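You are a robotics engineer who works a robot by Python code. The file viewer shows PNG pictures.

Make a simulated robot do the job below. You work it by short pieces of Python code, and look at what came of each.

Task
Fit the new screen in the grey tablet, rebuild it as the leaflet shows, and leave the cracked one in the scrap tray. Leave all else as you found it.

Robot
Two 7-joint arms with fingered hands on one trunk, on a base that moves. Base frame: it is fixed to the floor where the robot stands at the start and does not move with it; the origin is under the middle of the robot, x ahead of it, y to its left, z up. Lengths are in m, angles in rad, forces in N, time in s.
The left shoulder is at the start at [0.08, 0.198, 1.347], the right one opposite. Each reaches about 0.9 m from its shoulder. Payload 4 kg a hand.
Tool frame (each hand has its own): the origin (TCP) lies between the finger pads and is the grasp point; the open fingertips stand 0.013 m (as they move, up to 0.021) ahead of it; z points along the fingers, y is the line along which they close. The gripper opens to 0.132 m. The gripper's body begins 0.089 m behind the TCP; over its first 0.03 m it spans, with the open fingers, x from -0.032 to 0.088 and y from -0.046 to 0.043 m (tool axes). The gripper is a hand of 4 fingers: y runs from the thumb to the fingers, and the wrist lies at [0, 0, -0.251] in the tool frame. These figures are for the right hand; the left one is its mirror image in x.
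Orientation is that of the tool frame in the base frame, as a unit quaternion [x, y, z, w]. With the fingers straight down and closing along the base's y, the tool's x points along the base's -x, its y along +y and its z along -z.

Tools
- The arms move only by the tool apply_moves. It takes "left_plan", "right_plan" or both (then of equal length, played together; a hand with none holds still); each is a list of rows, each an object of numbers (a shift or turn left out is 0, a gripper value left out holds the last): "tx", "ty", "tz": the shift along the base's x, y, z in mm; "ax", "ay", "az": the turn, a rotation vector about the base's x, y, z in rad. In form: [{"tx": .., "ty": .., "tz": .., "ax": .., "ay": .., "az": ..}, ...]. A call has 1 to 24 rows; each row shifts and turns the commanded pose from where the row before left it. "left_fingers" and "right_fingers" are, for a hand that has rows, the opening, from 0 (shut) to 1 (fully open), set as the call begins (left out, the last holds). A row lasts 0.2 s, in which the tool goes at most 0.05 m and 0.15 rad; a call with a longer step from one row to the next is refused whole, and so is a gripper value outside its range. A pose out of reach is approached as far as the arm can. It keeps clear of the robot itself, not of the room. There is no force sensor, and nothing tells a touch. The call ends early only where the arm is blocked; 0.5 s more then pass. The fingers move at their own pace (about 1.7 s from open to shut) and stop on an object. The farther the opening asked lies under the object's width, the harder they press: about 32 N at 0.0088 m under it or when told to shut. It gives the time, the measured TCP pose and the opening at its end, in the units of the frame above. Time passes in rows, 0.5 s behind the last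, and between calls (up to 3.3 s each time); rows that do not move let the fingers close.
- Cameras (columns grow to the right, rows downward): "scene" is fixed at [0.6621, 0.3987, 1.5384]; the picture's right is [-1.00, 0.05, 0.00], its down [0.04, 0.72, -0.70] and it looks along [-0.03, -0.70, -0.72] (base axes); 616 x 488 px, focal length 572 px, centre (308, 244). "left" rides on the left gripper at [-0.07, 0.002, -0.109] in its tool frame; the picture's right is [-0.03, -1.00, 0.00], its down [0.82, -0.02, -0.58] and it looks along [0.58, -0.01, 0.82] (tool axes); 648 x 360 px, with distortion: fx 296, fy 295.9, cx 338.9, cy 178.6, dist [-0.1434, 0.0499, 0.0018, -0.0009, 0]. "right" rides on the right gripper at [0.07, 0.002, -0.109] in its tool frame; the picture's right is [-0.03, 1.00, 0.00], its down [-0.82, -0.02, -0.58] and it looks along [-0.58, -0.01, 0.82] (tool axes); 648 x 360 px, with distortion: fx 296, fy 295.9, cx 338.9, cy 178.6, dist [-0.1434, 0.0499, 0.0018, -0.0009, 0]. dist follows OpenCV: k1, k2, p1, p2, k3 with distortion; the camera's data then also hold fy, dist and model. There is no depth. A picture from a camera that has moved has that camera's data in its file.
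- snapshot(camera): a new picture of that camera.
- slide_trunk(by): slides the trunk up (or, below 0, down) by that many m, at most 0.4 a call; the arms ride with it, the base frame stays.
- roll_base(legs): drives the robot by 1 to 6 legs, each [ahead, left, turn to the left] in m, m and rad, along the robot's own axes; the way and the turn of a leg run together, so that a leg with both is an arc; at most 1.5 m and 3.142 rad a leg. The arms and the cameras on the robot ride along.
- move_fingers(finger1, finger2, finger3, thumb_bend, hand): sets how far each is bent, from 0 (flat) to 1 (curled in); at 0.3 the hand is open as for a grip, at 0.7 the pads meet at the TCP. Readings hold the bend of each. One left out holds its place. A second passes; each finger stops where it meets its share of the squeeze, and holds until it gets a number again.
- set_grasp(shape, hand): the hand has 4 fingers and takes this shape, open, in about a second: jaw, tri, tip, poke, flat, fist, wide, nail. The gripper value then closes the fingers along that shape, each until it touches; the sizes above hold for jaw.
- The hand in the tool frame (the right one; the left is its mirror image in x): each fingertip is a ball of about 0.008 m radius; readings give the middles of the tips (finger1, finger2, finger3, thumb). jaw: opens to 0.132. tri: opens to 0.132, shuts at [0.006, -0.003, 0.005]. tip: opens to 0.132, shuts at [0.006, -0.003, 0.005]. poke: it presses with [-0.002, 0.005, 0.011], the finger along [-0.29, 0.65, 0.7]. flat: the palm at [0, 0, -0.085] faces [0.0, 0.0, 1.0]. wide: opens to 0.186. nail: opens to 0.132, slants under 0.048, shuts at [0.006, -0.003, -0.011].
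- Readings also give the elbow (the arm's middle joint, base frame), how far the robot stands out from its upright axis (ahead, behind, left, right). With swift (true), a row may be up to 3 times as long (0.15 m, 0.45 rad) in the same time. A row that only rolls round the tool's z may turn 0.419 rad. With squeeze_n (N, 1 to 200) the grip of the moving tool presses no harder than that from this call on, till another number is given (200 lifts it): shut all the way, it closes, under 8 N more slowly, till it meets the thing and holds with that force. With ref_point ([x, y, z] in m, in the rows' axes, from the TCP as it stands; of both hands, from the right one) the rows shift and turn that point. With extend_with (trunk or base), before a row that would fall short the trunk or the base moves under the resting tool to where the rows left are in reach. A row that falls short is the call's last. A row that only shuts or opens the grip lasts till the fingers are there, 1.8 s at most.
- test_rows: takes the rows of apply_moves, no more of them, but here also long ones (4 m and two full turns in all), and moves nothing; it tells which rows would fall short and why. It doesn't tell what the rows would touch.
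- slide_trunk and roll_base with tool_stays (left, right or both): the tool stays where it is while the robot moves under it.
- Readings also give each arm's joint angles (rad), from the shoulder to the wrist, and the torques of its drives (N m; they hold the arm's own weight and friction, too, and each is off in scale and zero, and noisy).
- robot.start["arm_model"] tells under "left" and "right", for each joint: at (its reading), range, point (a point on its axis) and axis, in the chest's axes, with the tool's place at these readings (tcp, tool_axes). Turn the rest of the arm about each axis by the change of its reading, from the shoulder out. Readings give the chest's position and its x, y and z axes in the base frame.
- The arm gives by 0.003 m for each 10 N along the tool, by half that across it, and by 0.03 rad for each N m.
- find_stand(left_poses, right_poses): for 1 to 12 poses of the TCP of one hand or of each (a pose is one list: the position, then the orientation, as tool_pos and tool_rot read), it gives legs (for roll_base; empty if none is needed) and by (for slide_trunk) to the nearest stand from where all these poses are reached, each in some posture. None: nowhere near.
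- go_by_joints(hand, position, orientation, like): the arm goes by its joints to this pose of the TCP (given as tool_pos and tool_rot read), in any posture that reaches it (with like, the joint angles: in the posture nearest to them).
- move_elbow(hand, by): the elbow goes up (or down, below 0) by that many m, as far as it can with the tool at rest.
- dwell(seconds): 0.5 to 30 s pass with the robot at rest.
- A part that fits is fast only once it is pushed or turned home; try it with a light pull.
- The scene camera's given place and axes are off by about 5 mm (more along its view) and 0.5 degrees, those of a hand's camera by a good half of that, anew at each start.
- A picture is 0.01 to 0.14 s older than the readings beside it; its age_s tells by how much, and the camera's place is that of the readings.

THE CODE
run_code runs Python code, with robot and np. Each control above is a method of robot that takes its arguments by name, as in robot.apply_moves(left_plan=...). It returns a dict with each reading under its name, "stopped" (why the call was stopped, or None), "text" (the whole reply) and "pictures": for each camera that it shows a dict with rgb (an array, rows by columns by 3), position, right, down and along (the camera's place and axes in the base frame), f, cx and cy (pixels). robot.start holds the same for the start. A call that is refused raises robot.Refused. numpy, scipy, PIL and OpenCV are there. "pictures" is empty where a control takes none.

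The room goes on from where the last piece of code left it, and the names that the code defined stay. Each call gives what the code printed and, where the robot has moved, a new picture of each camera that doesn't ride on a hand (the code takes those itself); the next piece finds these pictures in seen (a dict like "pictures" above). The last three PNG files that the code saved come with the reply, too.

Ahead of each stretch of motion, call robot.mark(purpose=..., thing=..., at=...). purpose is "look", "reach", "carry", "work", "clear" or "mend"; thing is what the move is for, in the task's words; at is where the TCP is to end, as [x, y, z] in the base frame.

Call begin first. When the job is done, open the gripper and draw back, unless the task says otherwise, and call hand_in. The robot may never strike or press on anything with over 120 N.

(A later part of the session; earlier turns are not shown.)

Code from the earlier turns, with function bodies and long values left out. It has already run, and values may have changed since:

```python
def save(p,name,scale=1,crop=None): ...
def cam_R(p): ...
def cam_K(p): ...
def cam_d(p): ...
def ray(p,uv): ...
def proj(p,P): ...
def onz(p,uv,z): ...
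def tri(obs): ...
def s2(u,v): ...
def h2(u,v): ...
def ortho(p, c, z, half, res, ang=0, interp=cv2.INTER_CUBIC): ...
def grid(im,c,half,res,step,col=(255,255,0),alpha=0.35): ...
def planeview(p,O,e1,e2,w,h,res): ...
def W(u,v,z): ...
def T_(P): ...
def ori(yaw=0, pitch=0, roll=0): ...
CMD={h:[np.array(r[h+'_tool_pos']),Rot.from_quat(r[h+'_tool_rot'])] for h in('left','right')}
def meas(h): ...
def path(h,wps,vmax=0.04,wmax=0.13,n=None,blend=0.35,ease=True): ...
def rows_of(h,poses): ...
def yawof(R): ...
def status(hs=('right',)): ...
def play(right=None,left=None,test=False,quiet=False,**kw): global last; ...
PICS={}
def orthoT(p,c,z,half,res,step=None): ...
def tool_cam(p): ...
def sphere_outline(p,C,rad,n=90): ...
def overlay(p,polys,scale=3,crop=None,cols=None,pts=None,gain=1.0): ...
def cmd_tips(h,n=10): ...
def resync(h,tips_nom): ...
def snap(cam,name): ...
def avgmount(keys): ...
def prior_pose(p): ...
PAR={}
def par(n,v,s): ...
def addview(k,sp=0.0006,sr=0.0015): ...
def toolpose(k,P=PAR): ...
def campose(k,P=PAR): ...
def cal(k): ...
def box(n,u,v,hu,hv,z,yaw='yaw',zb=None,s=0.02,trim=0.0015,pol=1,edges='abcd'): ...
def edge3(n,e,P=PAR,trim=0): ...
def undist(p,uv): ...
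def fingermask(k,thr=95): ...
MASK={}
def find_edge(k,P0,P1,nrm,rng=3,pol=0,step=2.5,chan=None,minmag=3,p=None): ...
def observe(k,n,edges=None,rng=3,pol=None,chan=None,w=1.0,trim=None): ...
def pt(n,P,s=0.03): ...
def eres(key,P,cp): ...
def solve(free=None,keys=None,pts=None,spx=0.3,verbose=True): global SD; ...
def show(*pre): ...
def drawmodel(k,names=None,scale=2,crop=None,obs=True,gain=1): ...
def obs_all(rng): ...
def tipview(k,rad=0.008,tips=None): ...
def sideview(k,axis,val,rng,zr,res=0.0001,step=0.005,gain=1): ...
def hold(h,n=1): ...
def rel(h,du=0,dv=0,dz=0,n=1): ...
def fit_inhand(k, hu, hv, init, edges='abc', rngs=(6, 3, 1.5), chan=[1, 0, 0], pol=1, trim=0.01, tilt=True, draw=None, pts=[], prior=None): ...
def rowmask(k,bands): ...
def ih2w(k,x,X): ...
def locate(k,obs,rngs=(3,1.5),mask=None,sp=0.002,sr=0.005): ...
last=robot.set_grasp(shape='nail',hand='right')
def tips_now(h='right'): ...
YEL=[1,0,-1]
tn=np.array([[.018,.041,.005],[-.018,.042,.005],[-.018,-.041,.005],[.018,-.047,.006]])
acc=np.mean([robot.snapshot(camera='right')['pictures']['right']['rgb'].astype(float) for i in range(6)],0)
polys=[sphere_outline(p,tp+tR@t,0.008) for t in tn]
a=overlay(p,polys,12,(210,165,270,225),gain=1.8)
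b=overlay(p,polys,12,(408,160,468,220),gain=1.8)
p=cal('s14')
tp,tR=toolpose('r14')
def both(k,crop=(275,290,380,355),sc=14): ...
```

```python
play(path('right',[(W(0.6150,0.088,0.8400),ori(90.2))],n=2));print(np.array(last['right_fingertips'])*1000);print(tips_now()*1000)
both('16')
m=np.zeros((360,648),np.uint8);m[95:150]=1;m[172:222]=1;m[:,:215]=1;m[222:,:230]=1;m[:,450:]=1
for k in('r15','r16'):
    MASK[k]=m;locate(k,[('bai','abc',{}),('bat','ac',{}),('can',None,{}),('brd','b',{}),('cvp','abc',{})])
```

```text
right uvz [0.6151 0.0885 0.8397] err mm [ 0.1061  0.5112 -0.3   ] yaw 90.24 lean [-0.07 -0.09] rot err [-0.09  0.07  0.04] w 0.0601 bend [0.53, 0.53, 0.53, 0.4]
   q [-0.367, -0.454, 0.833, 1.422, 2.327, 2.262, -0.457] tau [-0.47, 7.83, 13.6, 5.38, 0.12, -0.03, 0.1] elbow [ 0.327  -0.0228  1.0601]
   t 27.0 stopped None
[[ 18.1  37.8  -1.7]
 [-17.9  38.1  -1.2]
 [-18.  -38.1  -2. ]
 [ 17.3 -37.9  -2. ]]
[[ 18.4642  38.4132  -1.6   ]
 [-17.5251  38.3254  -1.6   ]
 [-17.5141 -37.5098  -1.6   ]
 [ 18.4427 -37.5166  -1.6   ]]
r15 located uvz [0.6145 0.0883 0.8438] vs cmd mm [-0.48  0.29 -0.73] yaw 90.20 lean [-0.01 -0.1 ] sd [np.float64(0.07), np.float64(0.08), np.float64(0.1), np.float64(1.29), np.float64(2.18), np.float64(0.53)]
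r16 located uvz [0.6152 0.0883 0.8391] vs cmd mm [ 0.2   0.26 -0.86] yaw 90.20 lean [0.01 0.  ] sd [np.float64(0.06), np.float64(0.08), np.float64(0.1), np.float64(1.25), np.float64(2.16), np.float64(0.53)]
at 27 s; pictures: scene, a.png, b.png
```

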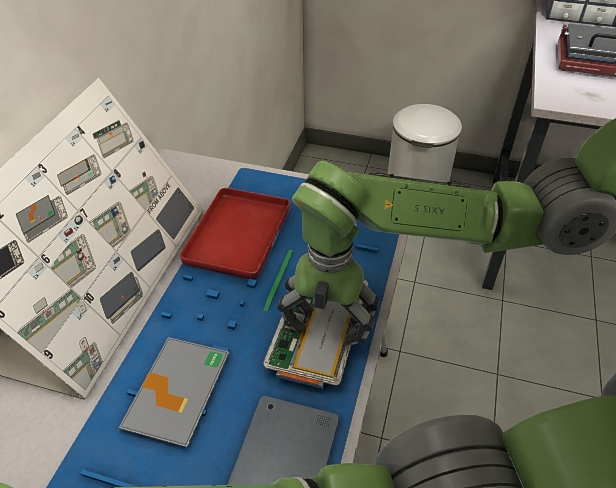

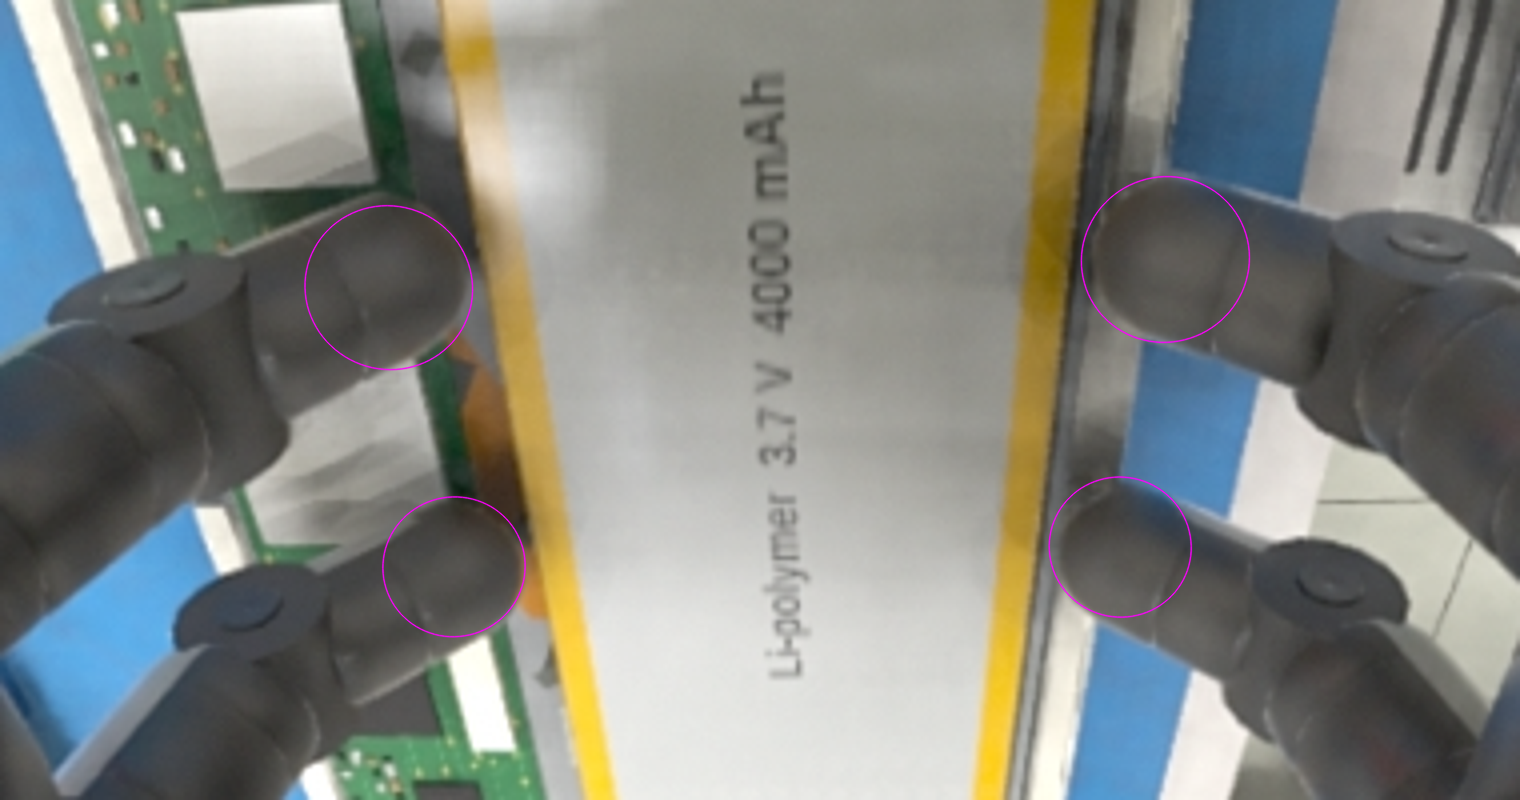

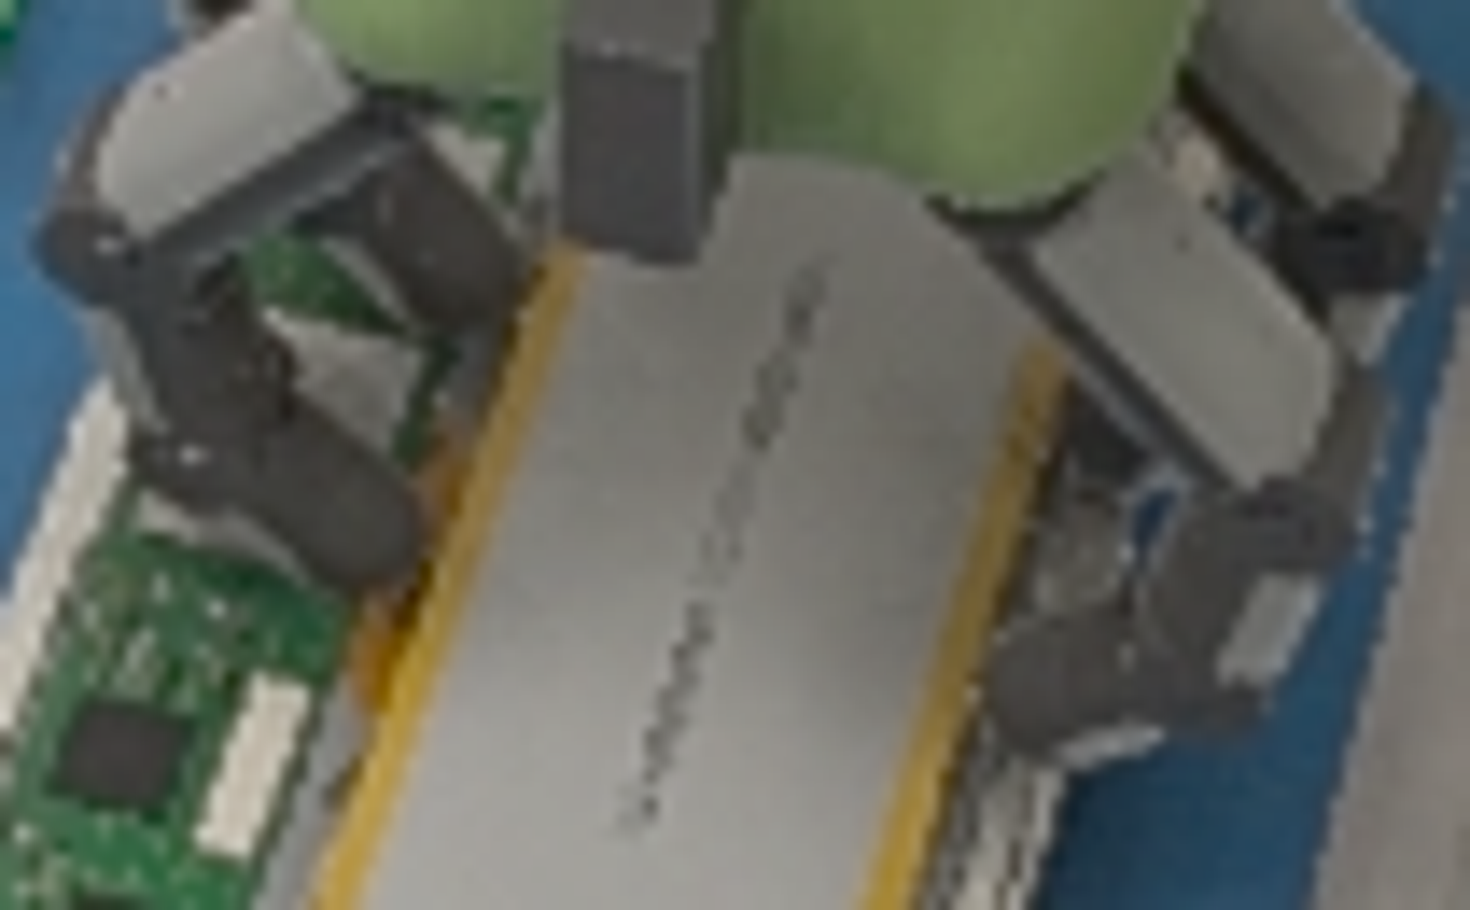

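```python
play(rel('right',dz=-0.003,n=2));print(np.array(last['right_fingertips'])*1000);print(tips_now()*1000)
both('17');MASK['r17']=m
BATOBS=[('bai','abc',{}),('bat','ac',{}),('can',None,{}),('brd','b',{}),('cvp','abc',{})]
_=locate('r17',BATOBS)
def diff(k1,k2,name='c.png',crop=(140,60,520,260),sc=4):
    a=PICS[k1]['rgb'].mean(2);b=PICS[k2]['rgb'].mean(2)
    im=np.stack([a,b,b],-1);im=(255*(im/255)**0.6).astype(np.uint8);save(im,name,sc,crop)
diff('r16','r17')
```

```text
right uvz [0.6153 0.0885 0.8394] err mm [0.3278 0.4825 2.4   ] yaw 90.24 lean [0.16 0.03] rot err [ 0.03 -0.16  0.04] w 0.0601 bend [0.53, 0.53, 0.53, 0.4]
   q [-0.367, -0.452, 0.826, 1.426, 2.334, 2.25, -0.449] tau [-0.12, 5.71, 11.68, 4.08, 0.41, 0.09, -0.03] elbow [ 0.3272 -0.0188  1.0533]
   t 27.8 stopped None
[[ 18.1  37.8  -1.7]
 [-17.9  38.1  -1.2]
 [-17.8 -38.1  -2.2]
 [ 18.2 -37.8  -3.3]]
[[ 18.4642  38.4132  -1.6   ]
 [-17.5251  38.3254  -1.6   ]
 [-17.5141 -37.5098  -2.6   ]
 [ 18.4427 -37.5166  -2.6   ]]
r17 located uvz [0.6156 0.0885 0.8383] vs cmd mm [0.63 0.46 1.33] yaw 90.11 lean [0.23 0.11] sd [np.float64(0.06), np.float64(0.08), np.float64(0.1), np.float64(1.25), np.float64(2.24), np.float64(0.54)]
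at 28 s; pictures: scene, a.png, b.png, c.png
```

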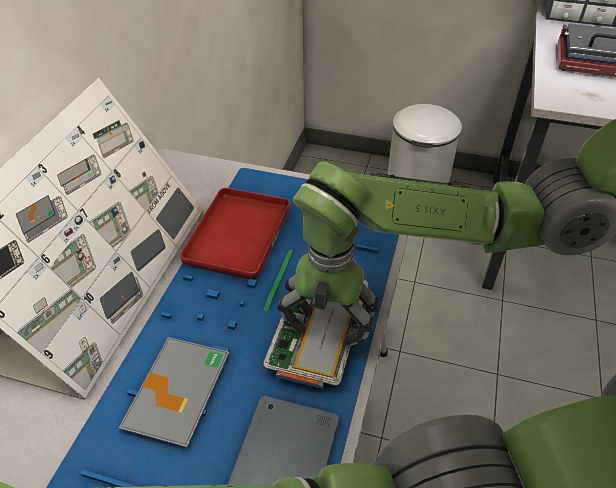

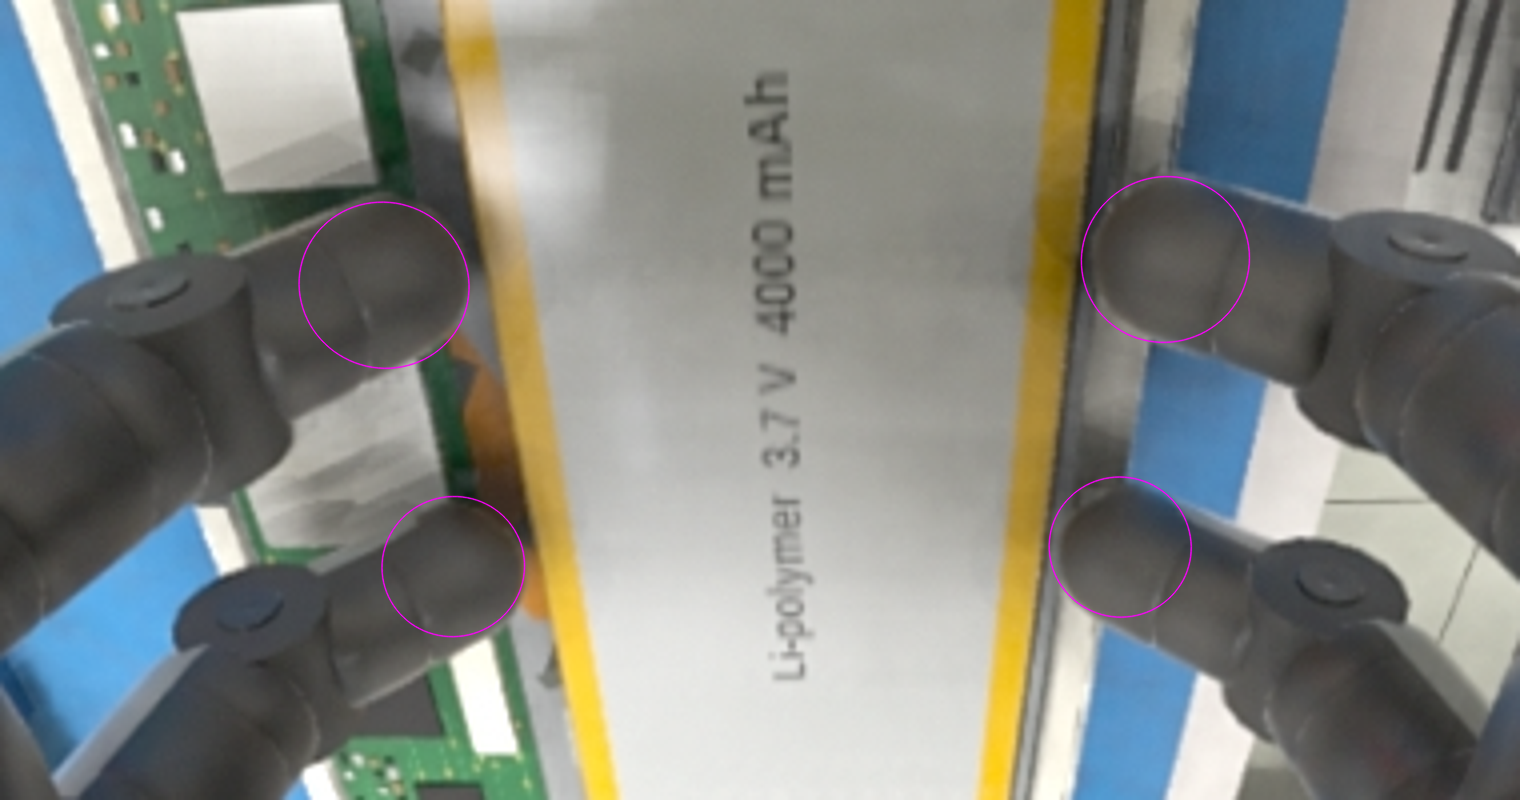

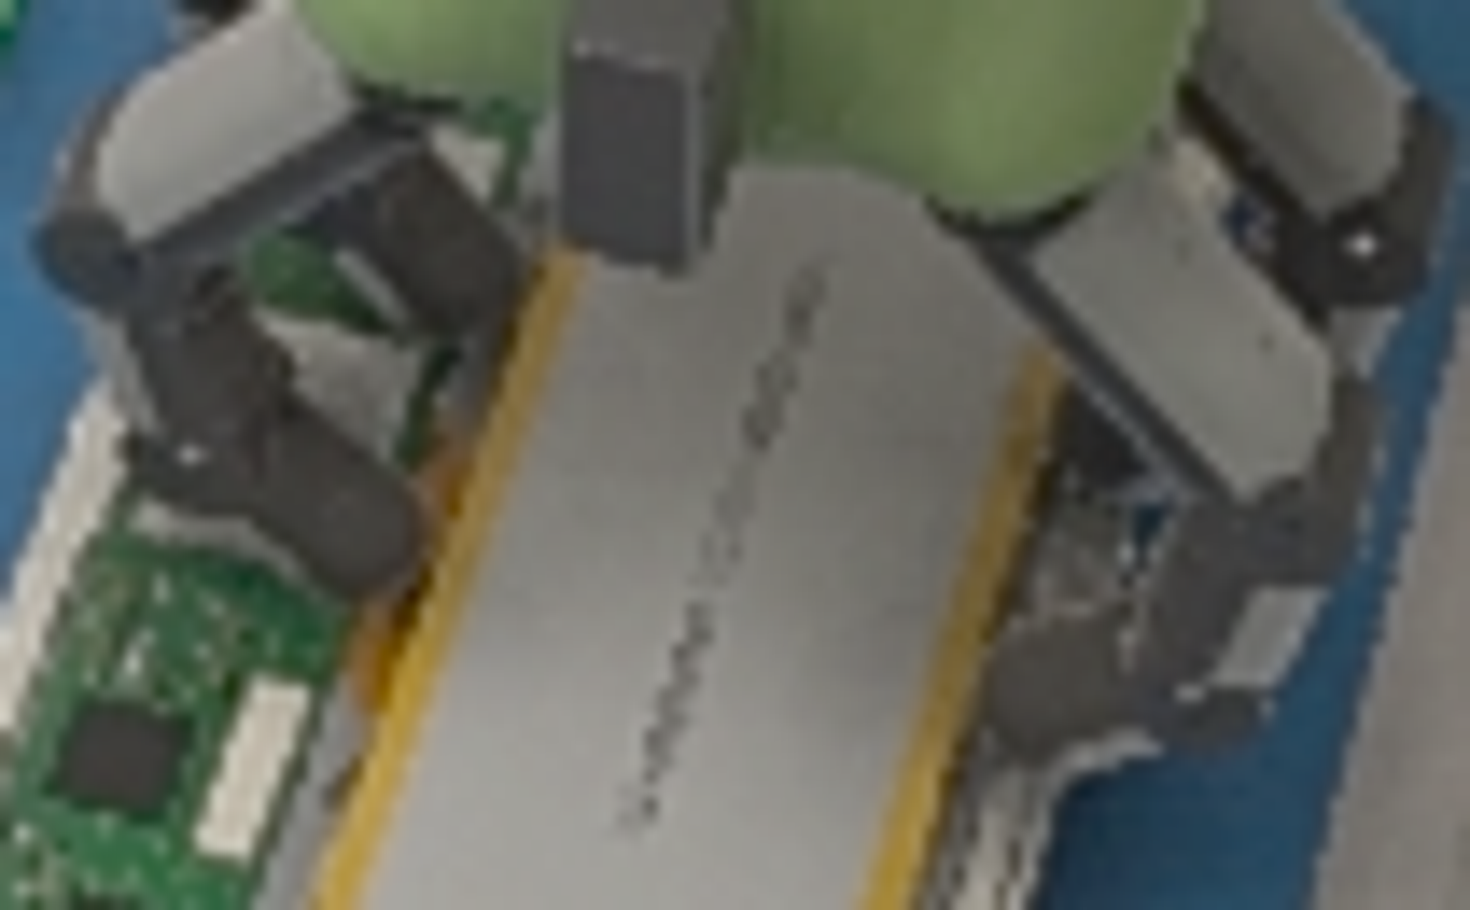

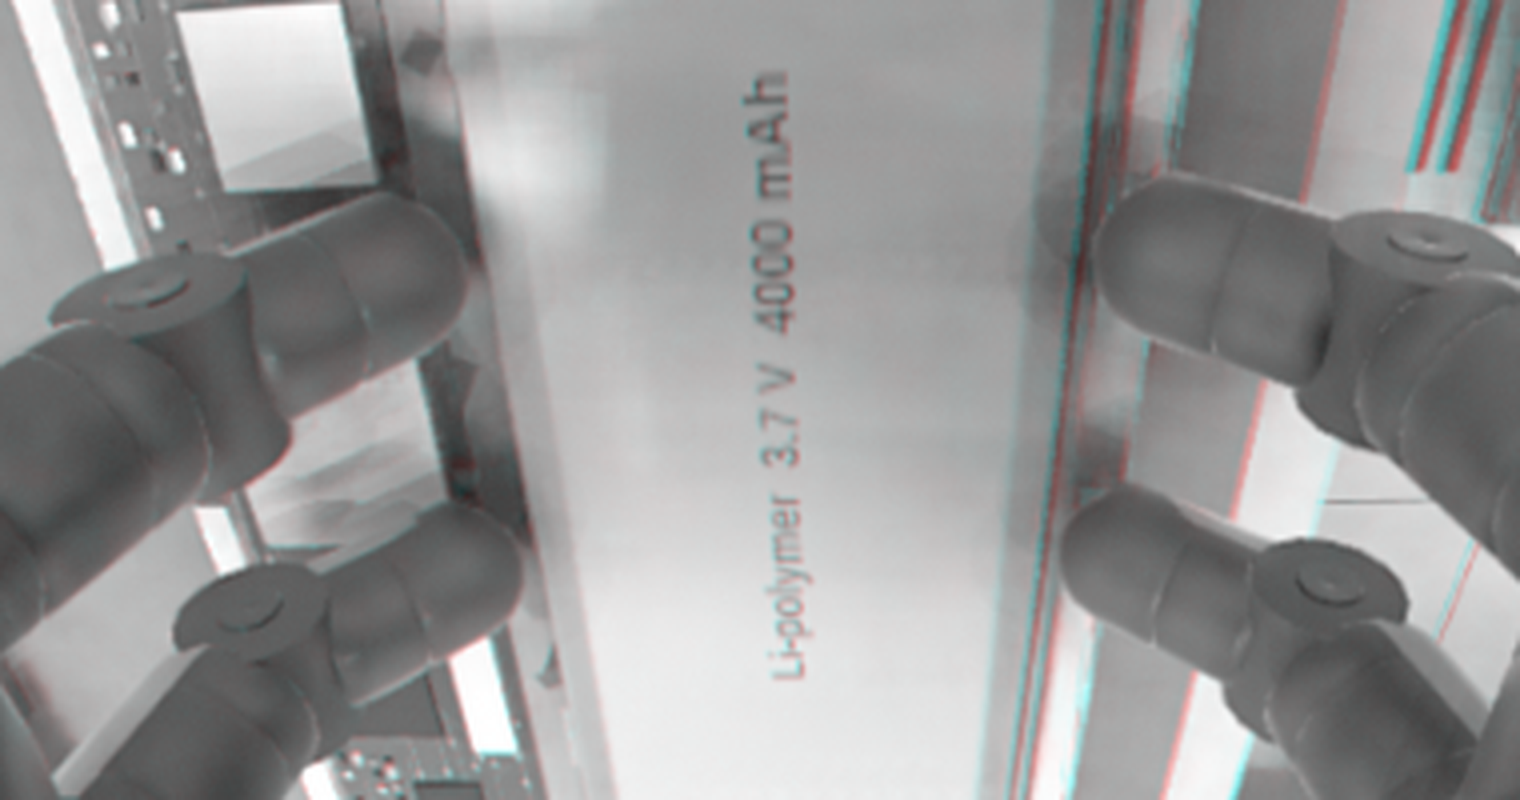

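```python
play(rel('right',dz=-0.003,n=1)+[(CMD['right'][0]+[0,0,-0.003],CMD['right'][1])]*2,right_fingers=0,squeeze_n=20);print(np.array(last['right_fingertips'])*1000);print(tips_now()*1000)
both('18');MASK['r18']=m
_=locate('r18',BATOBS,rngs=(4,2,1.5))
```

```text
right uvz [0.6141 0.0866 0.8338] err mm [-0.9116 -1.4316 -0.2   ] yaw 90.24 lean [0. 0.] rot err [0.   0.   0.04] w 0.0506 bend [0.58, 0.58, 0.57, 0.42]
   q [-0.365, -0.449, 0.815, 1.421, 2.339, 2.239, -0.443] tau [-0.32, 6.89, 13.35, 4.54, 0.11, 0.2, 0.1] elbow [ 0.3268 -0.021   1.0576]
   t 28.9 stopped None
[[ 17.1  32.7  -8.7]
 [-17.1  33.1 -10.4]
 [-16.9 -33.8  -8.5]
 [ 17.6 -34.1  -6.6]]
[[ 18.4143  33.3538  -8.6   ]
 [-17.5425  33.3605  -9.6   ]
 [-17.6332 -33.5556  -8.6   ]
 [ 18.3561 -33.4678  -6.6   ]]
r18 located uvz [0.6155 0.0876 0.8331] vs cmd mm [ 0.51 -0.44 -0.87] yaw 90.31 lean [0.05 0.06] sd [np.float64(0.09), np.float64(0.22), np.float64(0.11), np.float64(1.43), np.float64(2.3), np.float64(0.56)]
at 29 s; pictures: scene, a.png, b.png
```

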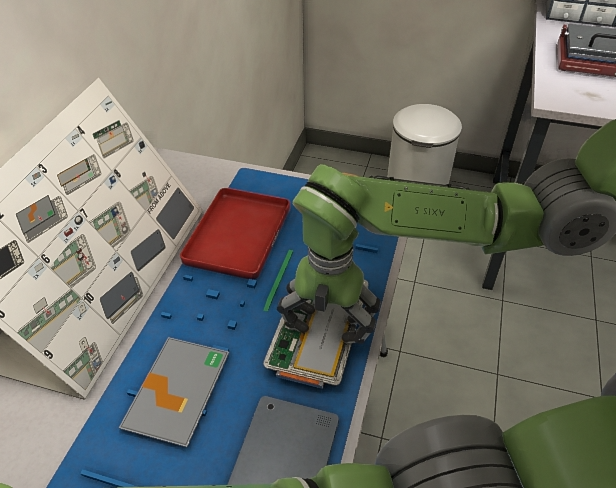

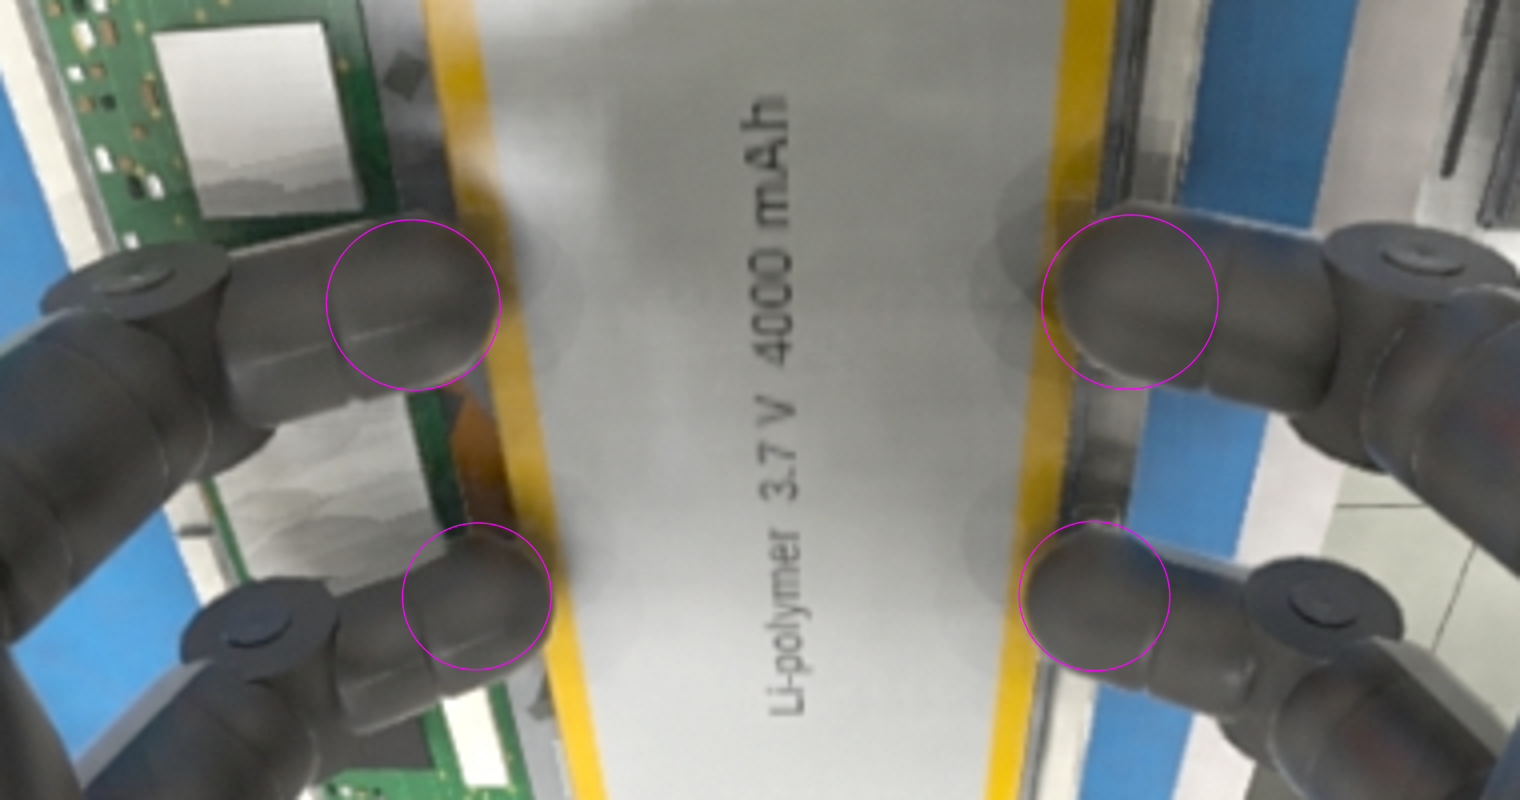

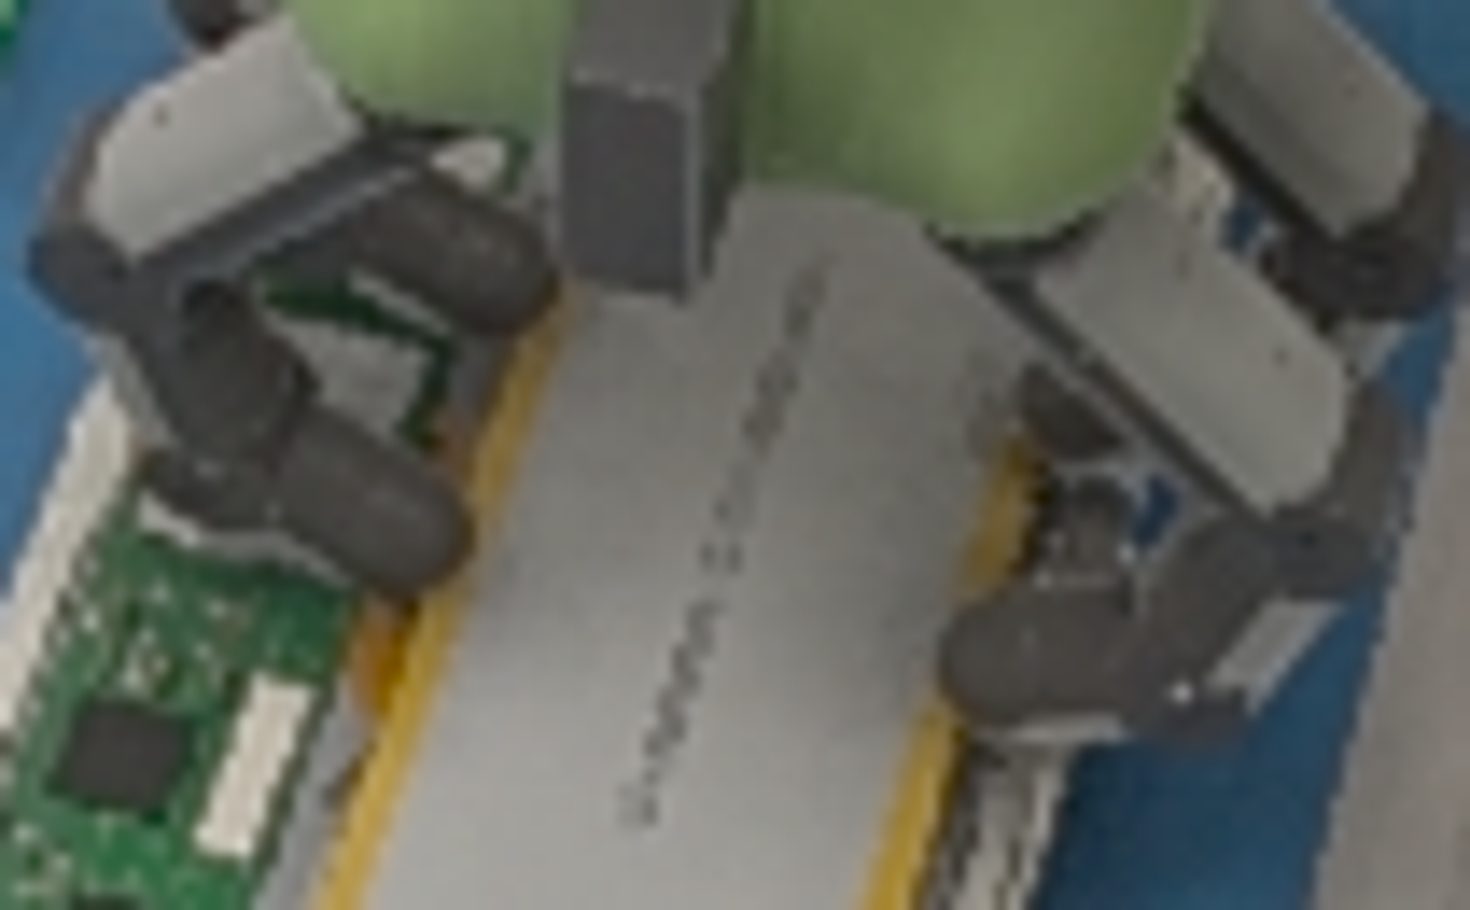

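```python
BAT_G=(CMD['right'][0].copy(),CMD['right'][1])
robot.mark(purpose='work',thing='battery of the grey tablet',at=(BAT_G[0]+[0,0,0.009]).tolist())
play(rel('right',dz=0.009,n=4));print(np.array(last['right_fingertips'])*1000)
both('19');MASK['r19']=m
for k in('r18','r19'): x=fit_inhand(k,PAR['bai_hu'],PAR['bai_hv'],[0,0.0049,0.002,0,0,0],chan=YEL,pol=-1,trim=0.004)
```

```text
right uvz [0.6137 0.0873 0.8427] err mm [-1.2692 -0.709  -0.3   ] yaw 90.24 lean [-0.09  0.07] rot err [0.07 0.09 0.04] w 0.0513 bend [0.58, 0.58, 0.57, 0.42]
   q [-0.365, -0.457, 0.84, 1.424, 2.32, 2.272, -0.464] tau [0.24, 8.66, 14.92, 5.55, -0.01, 0.07, -0.01] elbow [ 0.327  -0.0188  1.0601]
   t 30.2 stopped None
[[ 17.1  32.7  -8.7]
 [-17.1  33.1 -10.4]
 [-17.7 -33.6  -7.6]
 [ 17.6 -34.1  -6.6]]
r18 in hand: uvz mm [-0.07  4.75  2.72] rot deg [ 0.26  1.27 -0.19] n {'a': 24, 'b': 29, 'c': 24} med res px 0.04
r19 in hand: uvz mm [0.5  4.95 2.44] rot deg [ 1.11  2.32 -0.19] n {'a': 24, 'b': 29, 'c': 25} med res px 0.07
at 30 s; pictures: scene, a.png, b.png
```

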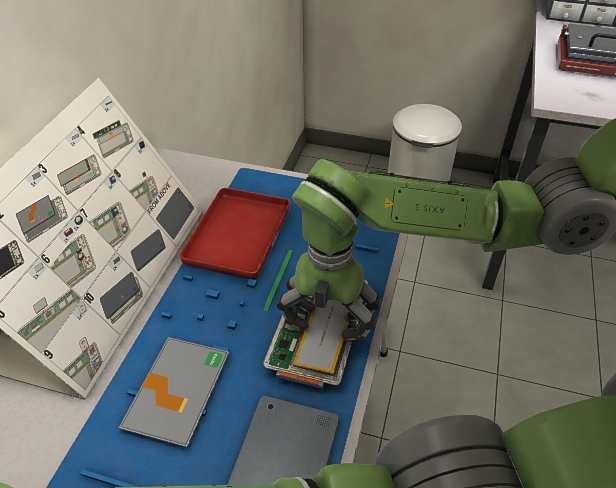

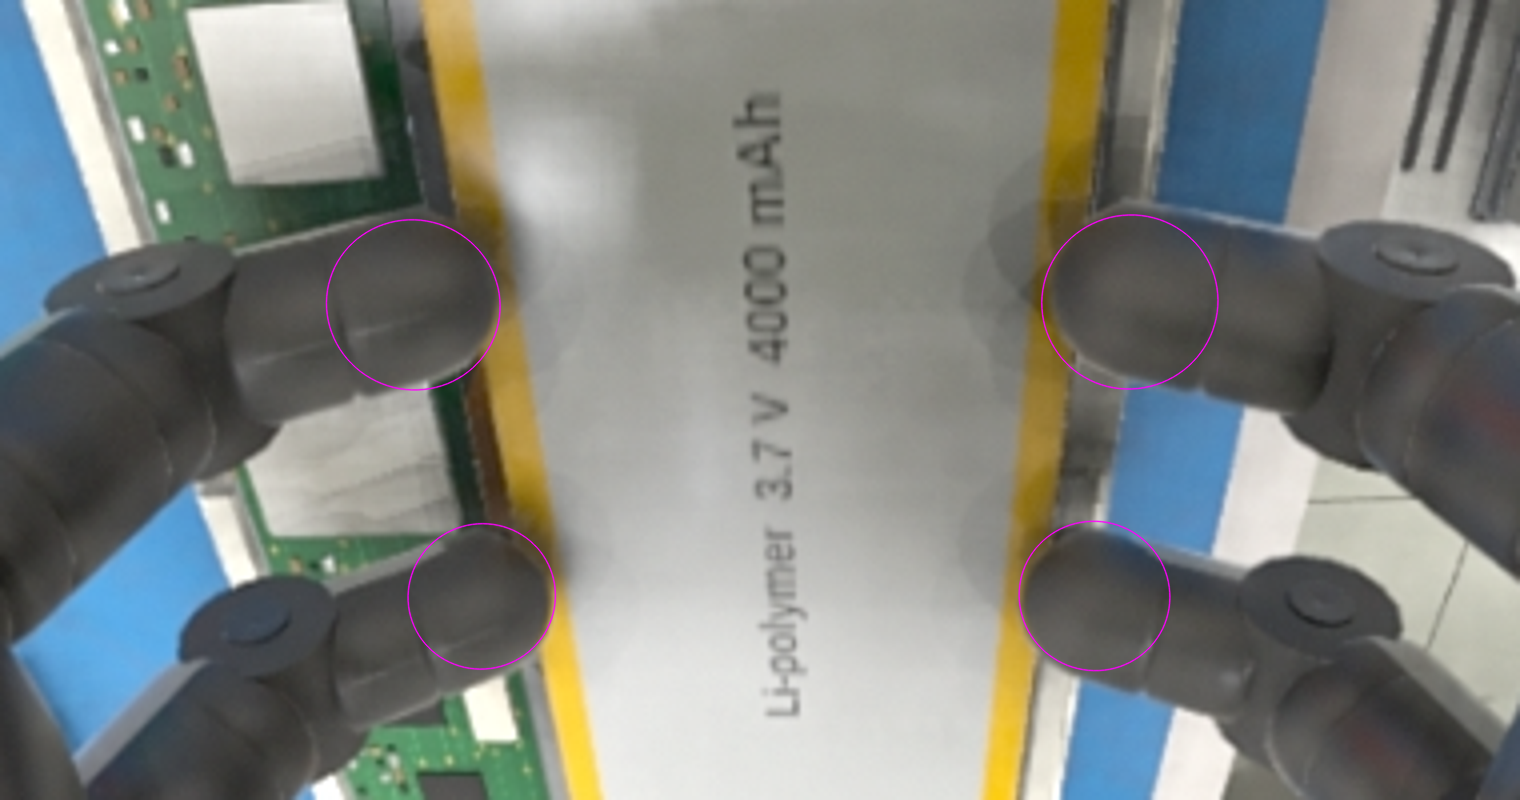

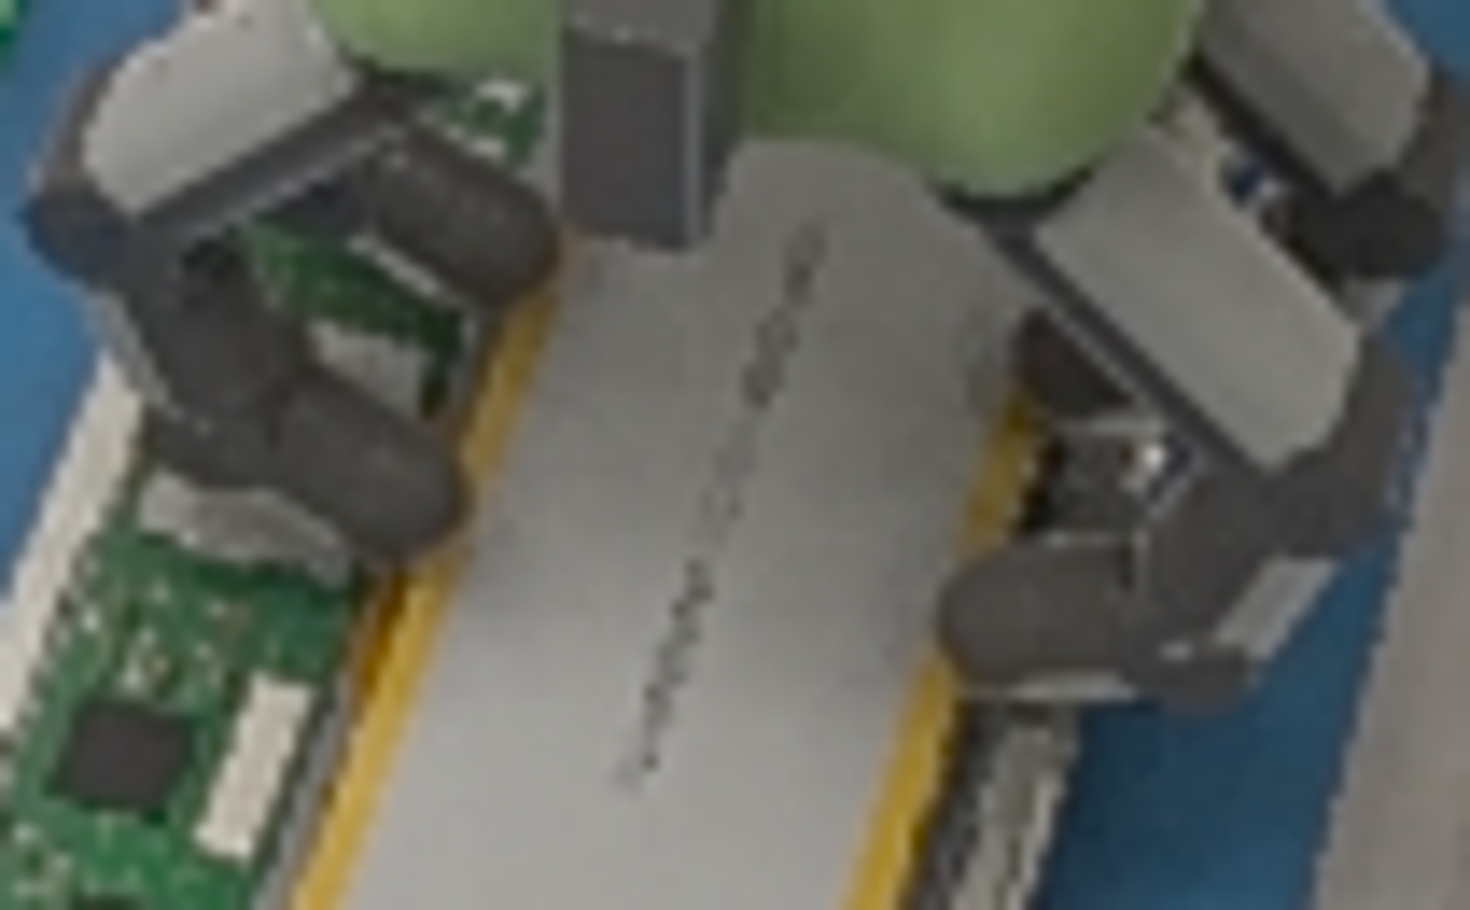

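```python
BAT_IH=x
print(T_(tri([(cal('s0'),s2(869,562)),(cal('r1'),h2(403,217)),(cal('r0'),h2(415,454))])[0]))
print(T_(tri([(cal('s0'),s2(871,530)),(cal('r1'),h2(380,249)),(cal('r0'),h2(399,497))])[0]))
print(T_(onz(cal('s0'),s2(837,509),0.810)))
save(drawmodel('r1',['bA','bB','pA'],7,(100,10,300,170),obs=False),'a.png')
save(orthoT(cal('s0'),(0.65,-0.15),0.8026,(0.11,0.15),0.00025,0.02),'b.png')
save(overlay(cal('s0'),[],20,(330,198,370,238)),'c.png')
```

```text
[ 0.6452 -0.1719  0.8053]
[ 0.6447 -0.1693  0.8375]
[ 0.682  -0.2177  0.81  ]
at 30 s; pictures: a.png, b.png, c.png
```

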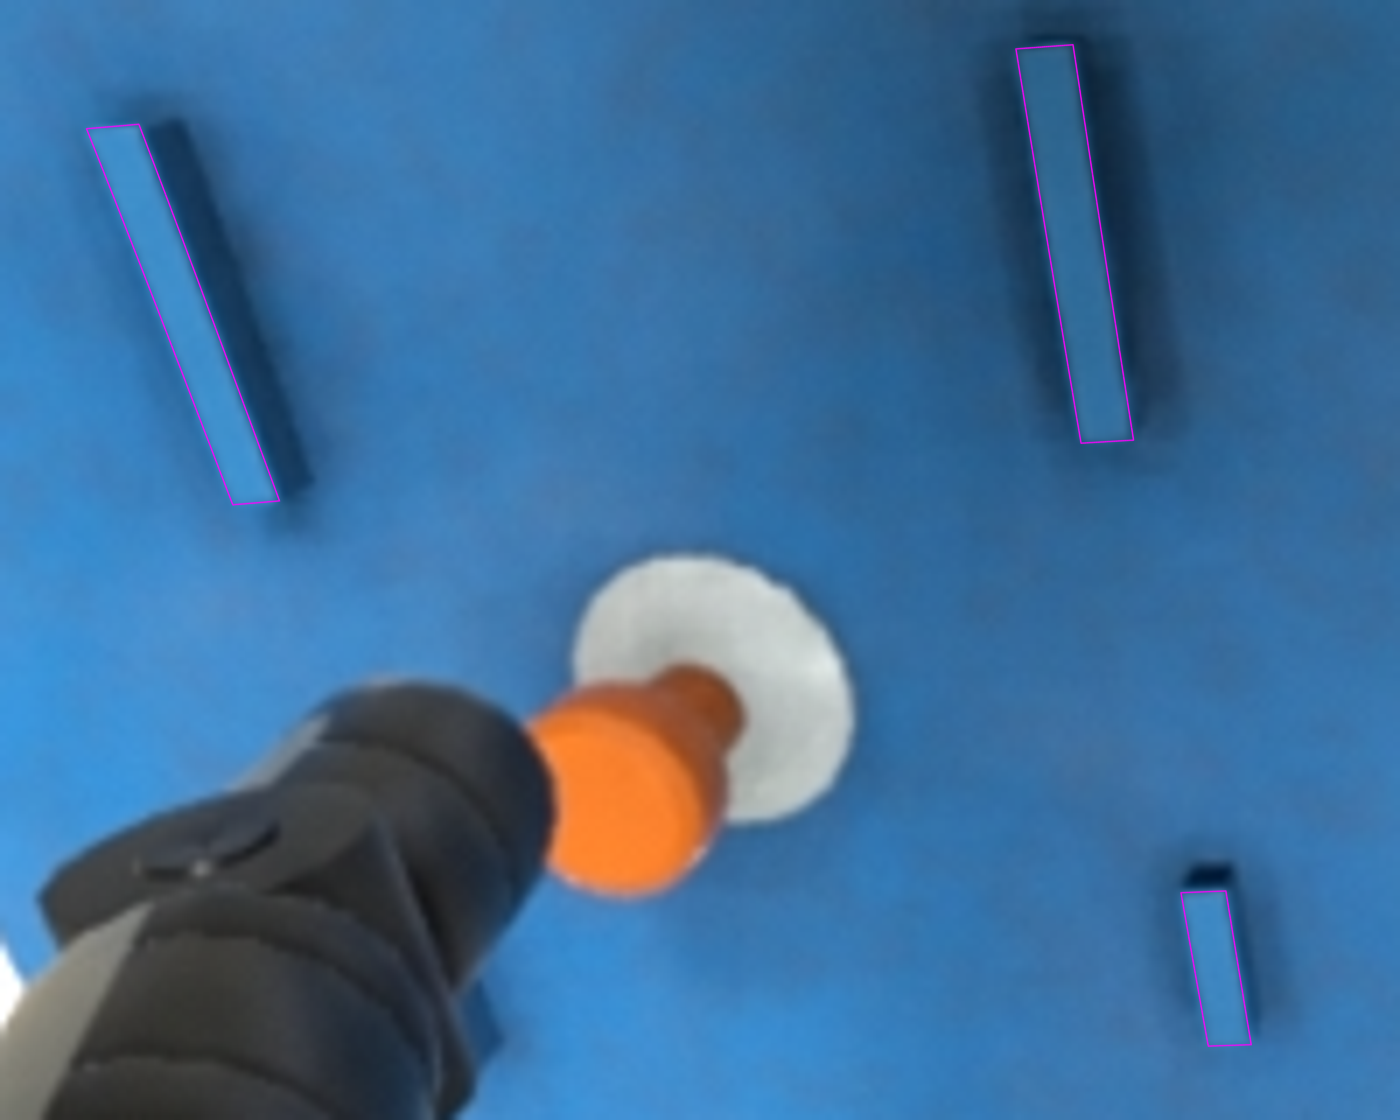

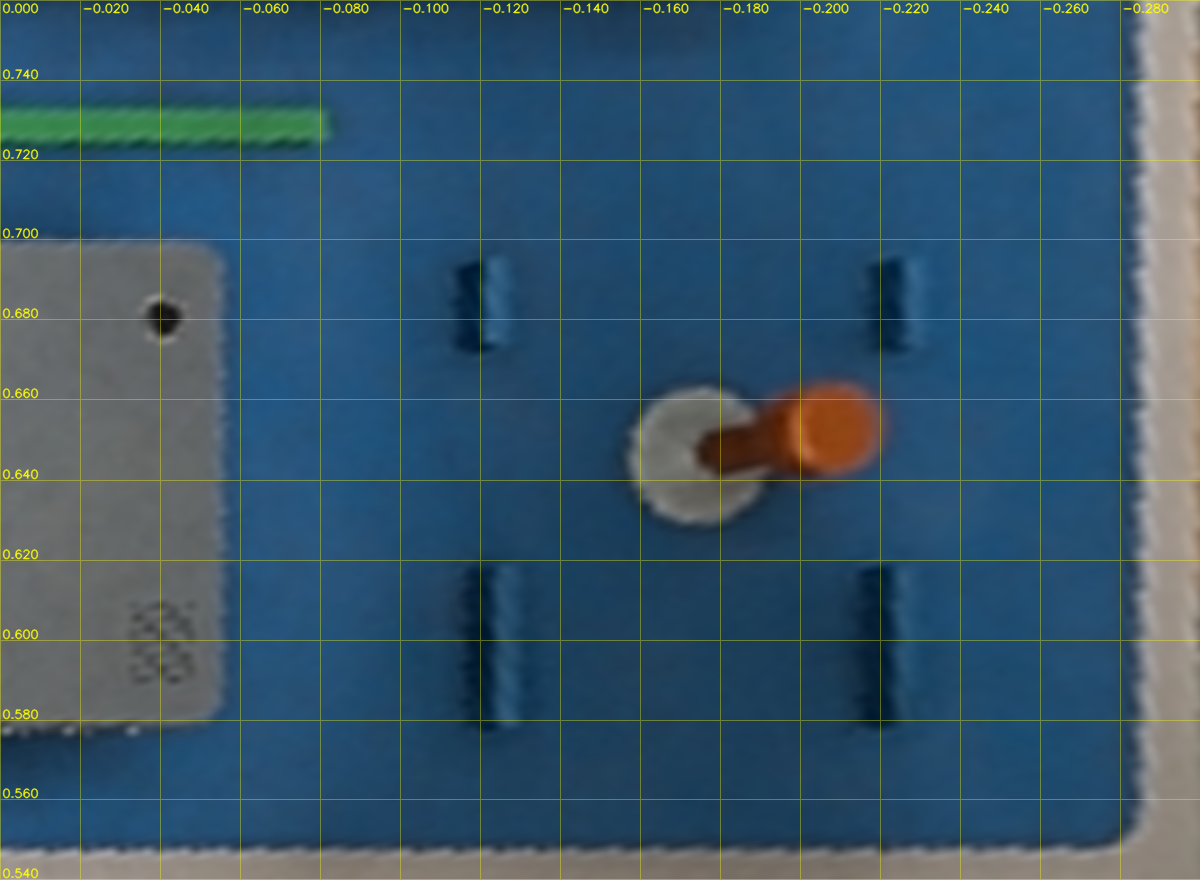

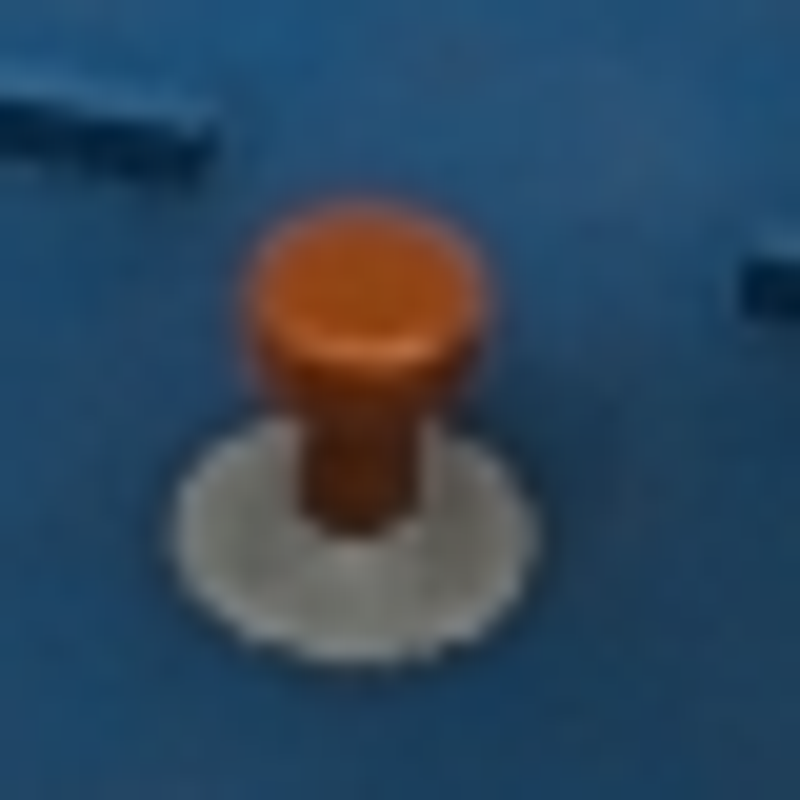

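```python
BP=np.array([0.6208,0.3180])
pR=rel('right',dz=0.010,n=1)
sv=CMD['right'];CMD['right']=[pR[-1][0],pR[-1][1]]
pR+=path('right',[(W(0.615,0.088,0.868),ori(90.2)),(W(BP[0],BP[1]-0.005,0.862),ori(90.2)),(W(*BP,0.84),ori(90.2)),(W(*BP,0.819),ori(90.2))],vmax=0.024);CMD['right']=sv
t=play(pR,test=True);print(len(pR))
if 'short' not in t['text']:
    robot.mark(purpose='carry',thing='battery of the grey tablet',at=W(*BP,0.815).tolist())
    play(pR);print(np.array(last['right_fingertips'])*1000)
    p=snap('right','r20');addview('r20');MASK['r20']=m
    x=fit_inhand('r20',PAR['bai_hu'],PAR['bai_hv'],BAT_IH,chan=YEL,pol=-1,trim=0.004,draw='a.png')
```

```text
every row is in reach
right fingertips at the last pose, as now bent (base frame): [[0.654, 0.09, 0.827], [0.665, 0.124, 0.828], [0.729, 0.102, 0.826], [0.717, 0.068, 0.825]]
16
right uvz [0.6201 0.3187 0.8171] err mm [-0.7026  0.654  -1.9   ] yaw 90.33 lean [-0.25  0.04] rot err [0.04 0.25 0.13] w 0.0514 bend [0.57, 0.57, 0.58, 0.42]
   q [-0.843, 0.171, 0.483, 1.019, 2.445, 2.063, 0.138] tau [0.29, 19.13, 17.12, 5.98, 0.06, -0.01, 0.06] elbow [0.4155 0.0908 1.0719]
   t 33.8 stopped None
[[ 17.8  34.3  -8. ]
 [-18.4  34.1  -8.1]
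 [-18.3 -33.6  -9.6]
 [ 18.  -33.4  -7.1]]
r20 in hand: uvz mm [-0.87  4.99  1.87] rot deg [ 0.57  0.01 -0.15] n {'a': 24, 'b': 29, 'c': 25} med res px 0.07
at 34 s; pictures: scene, a.png
```

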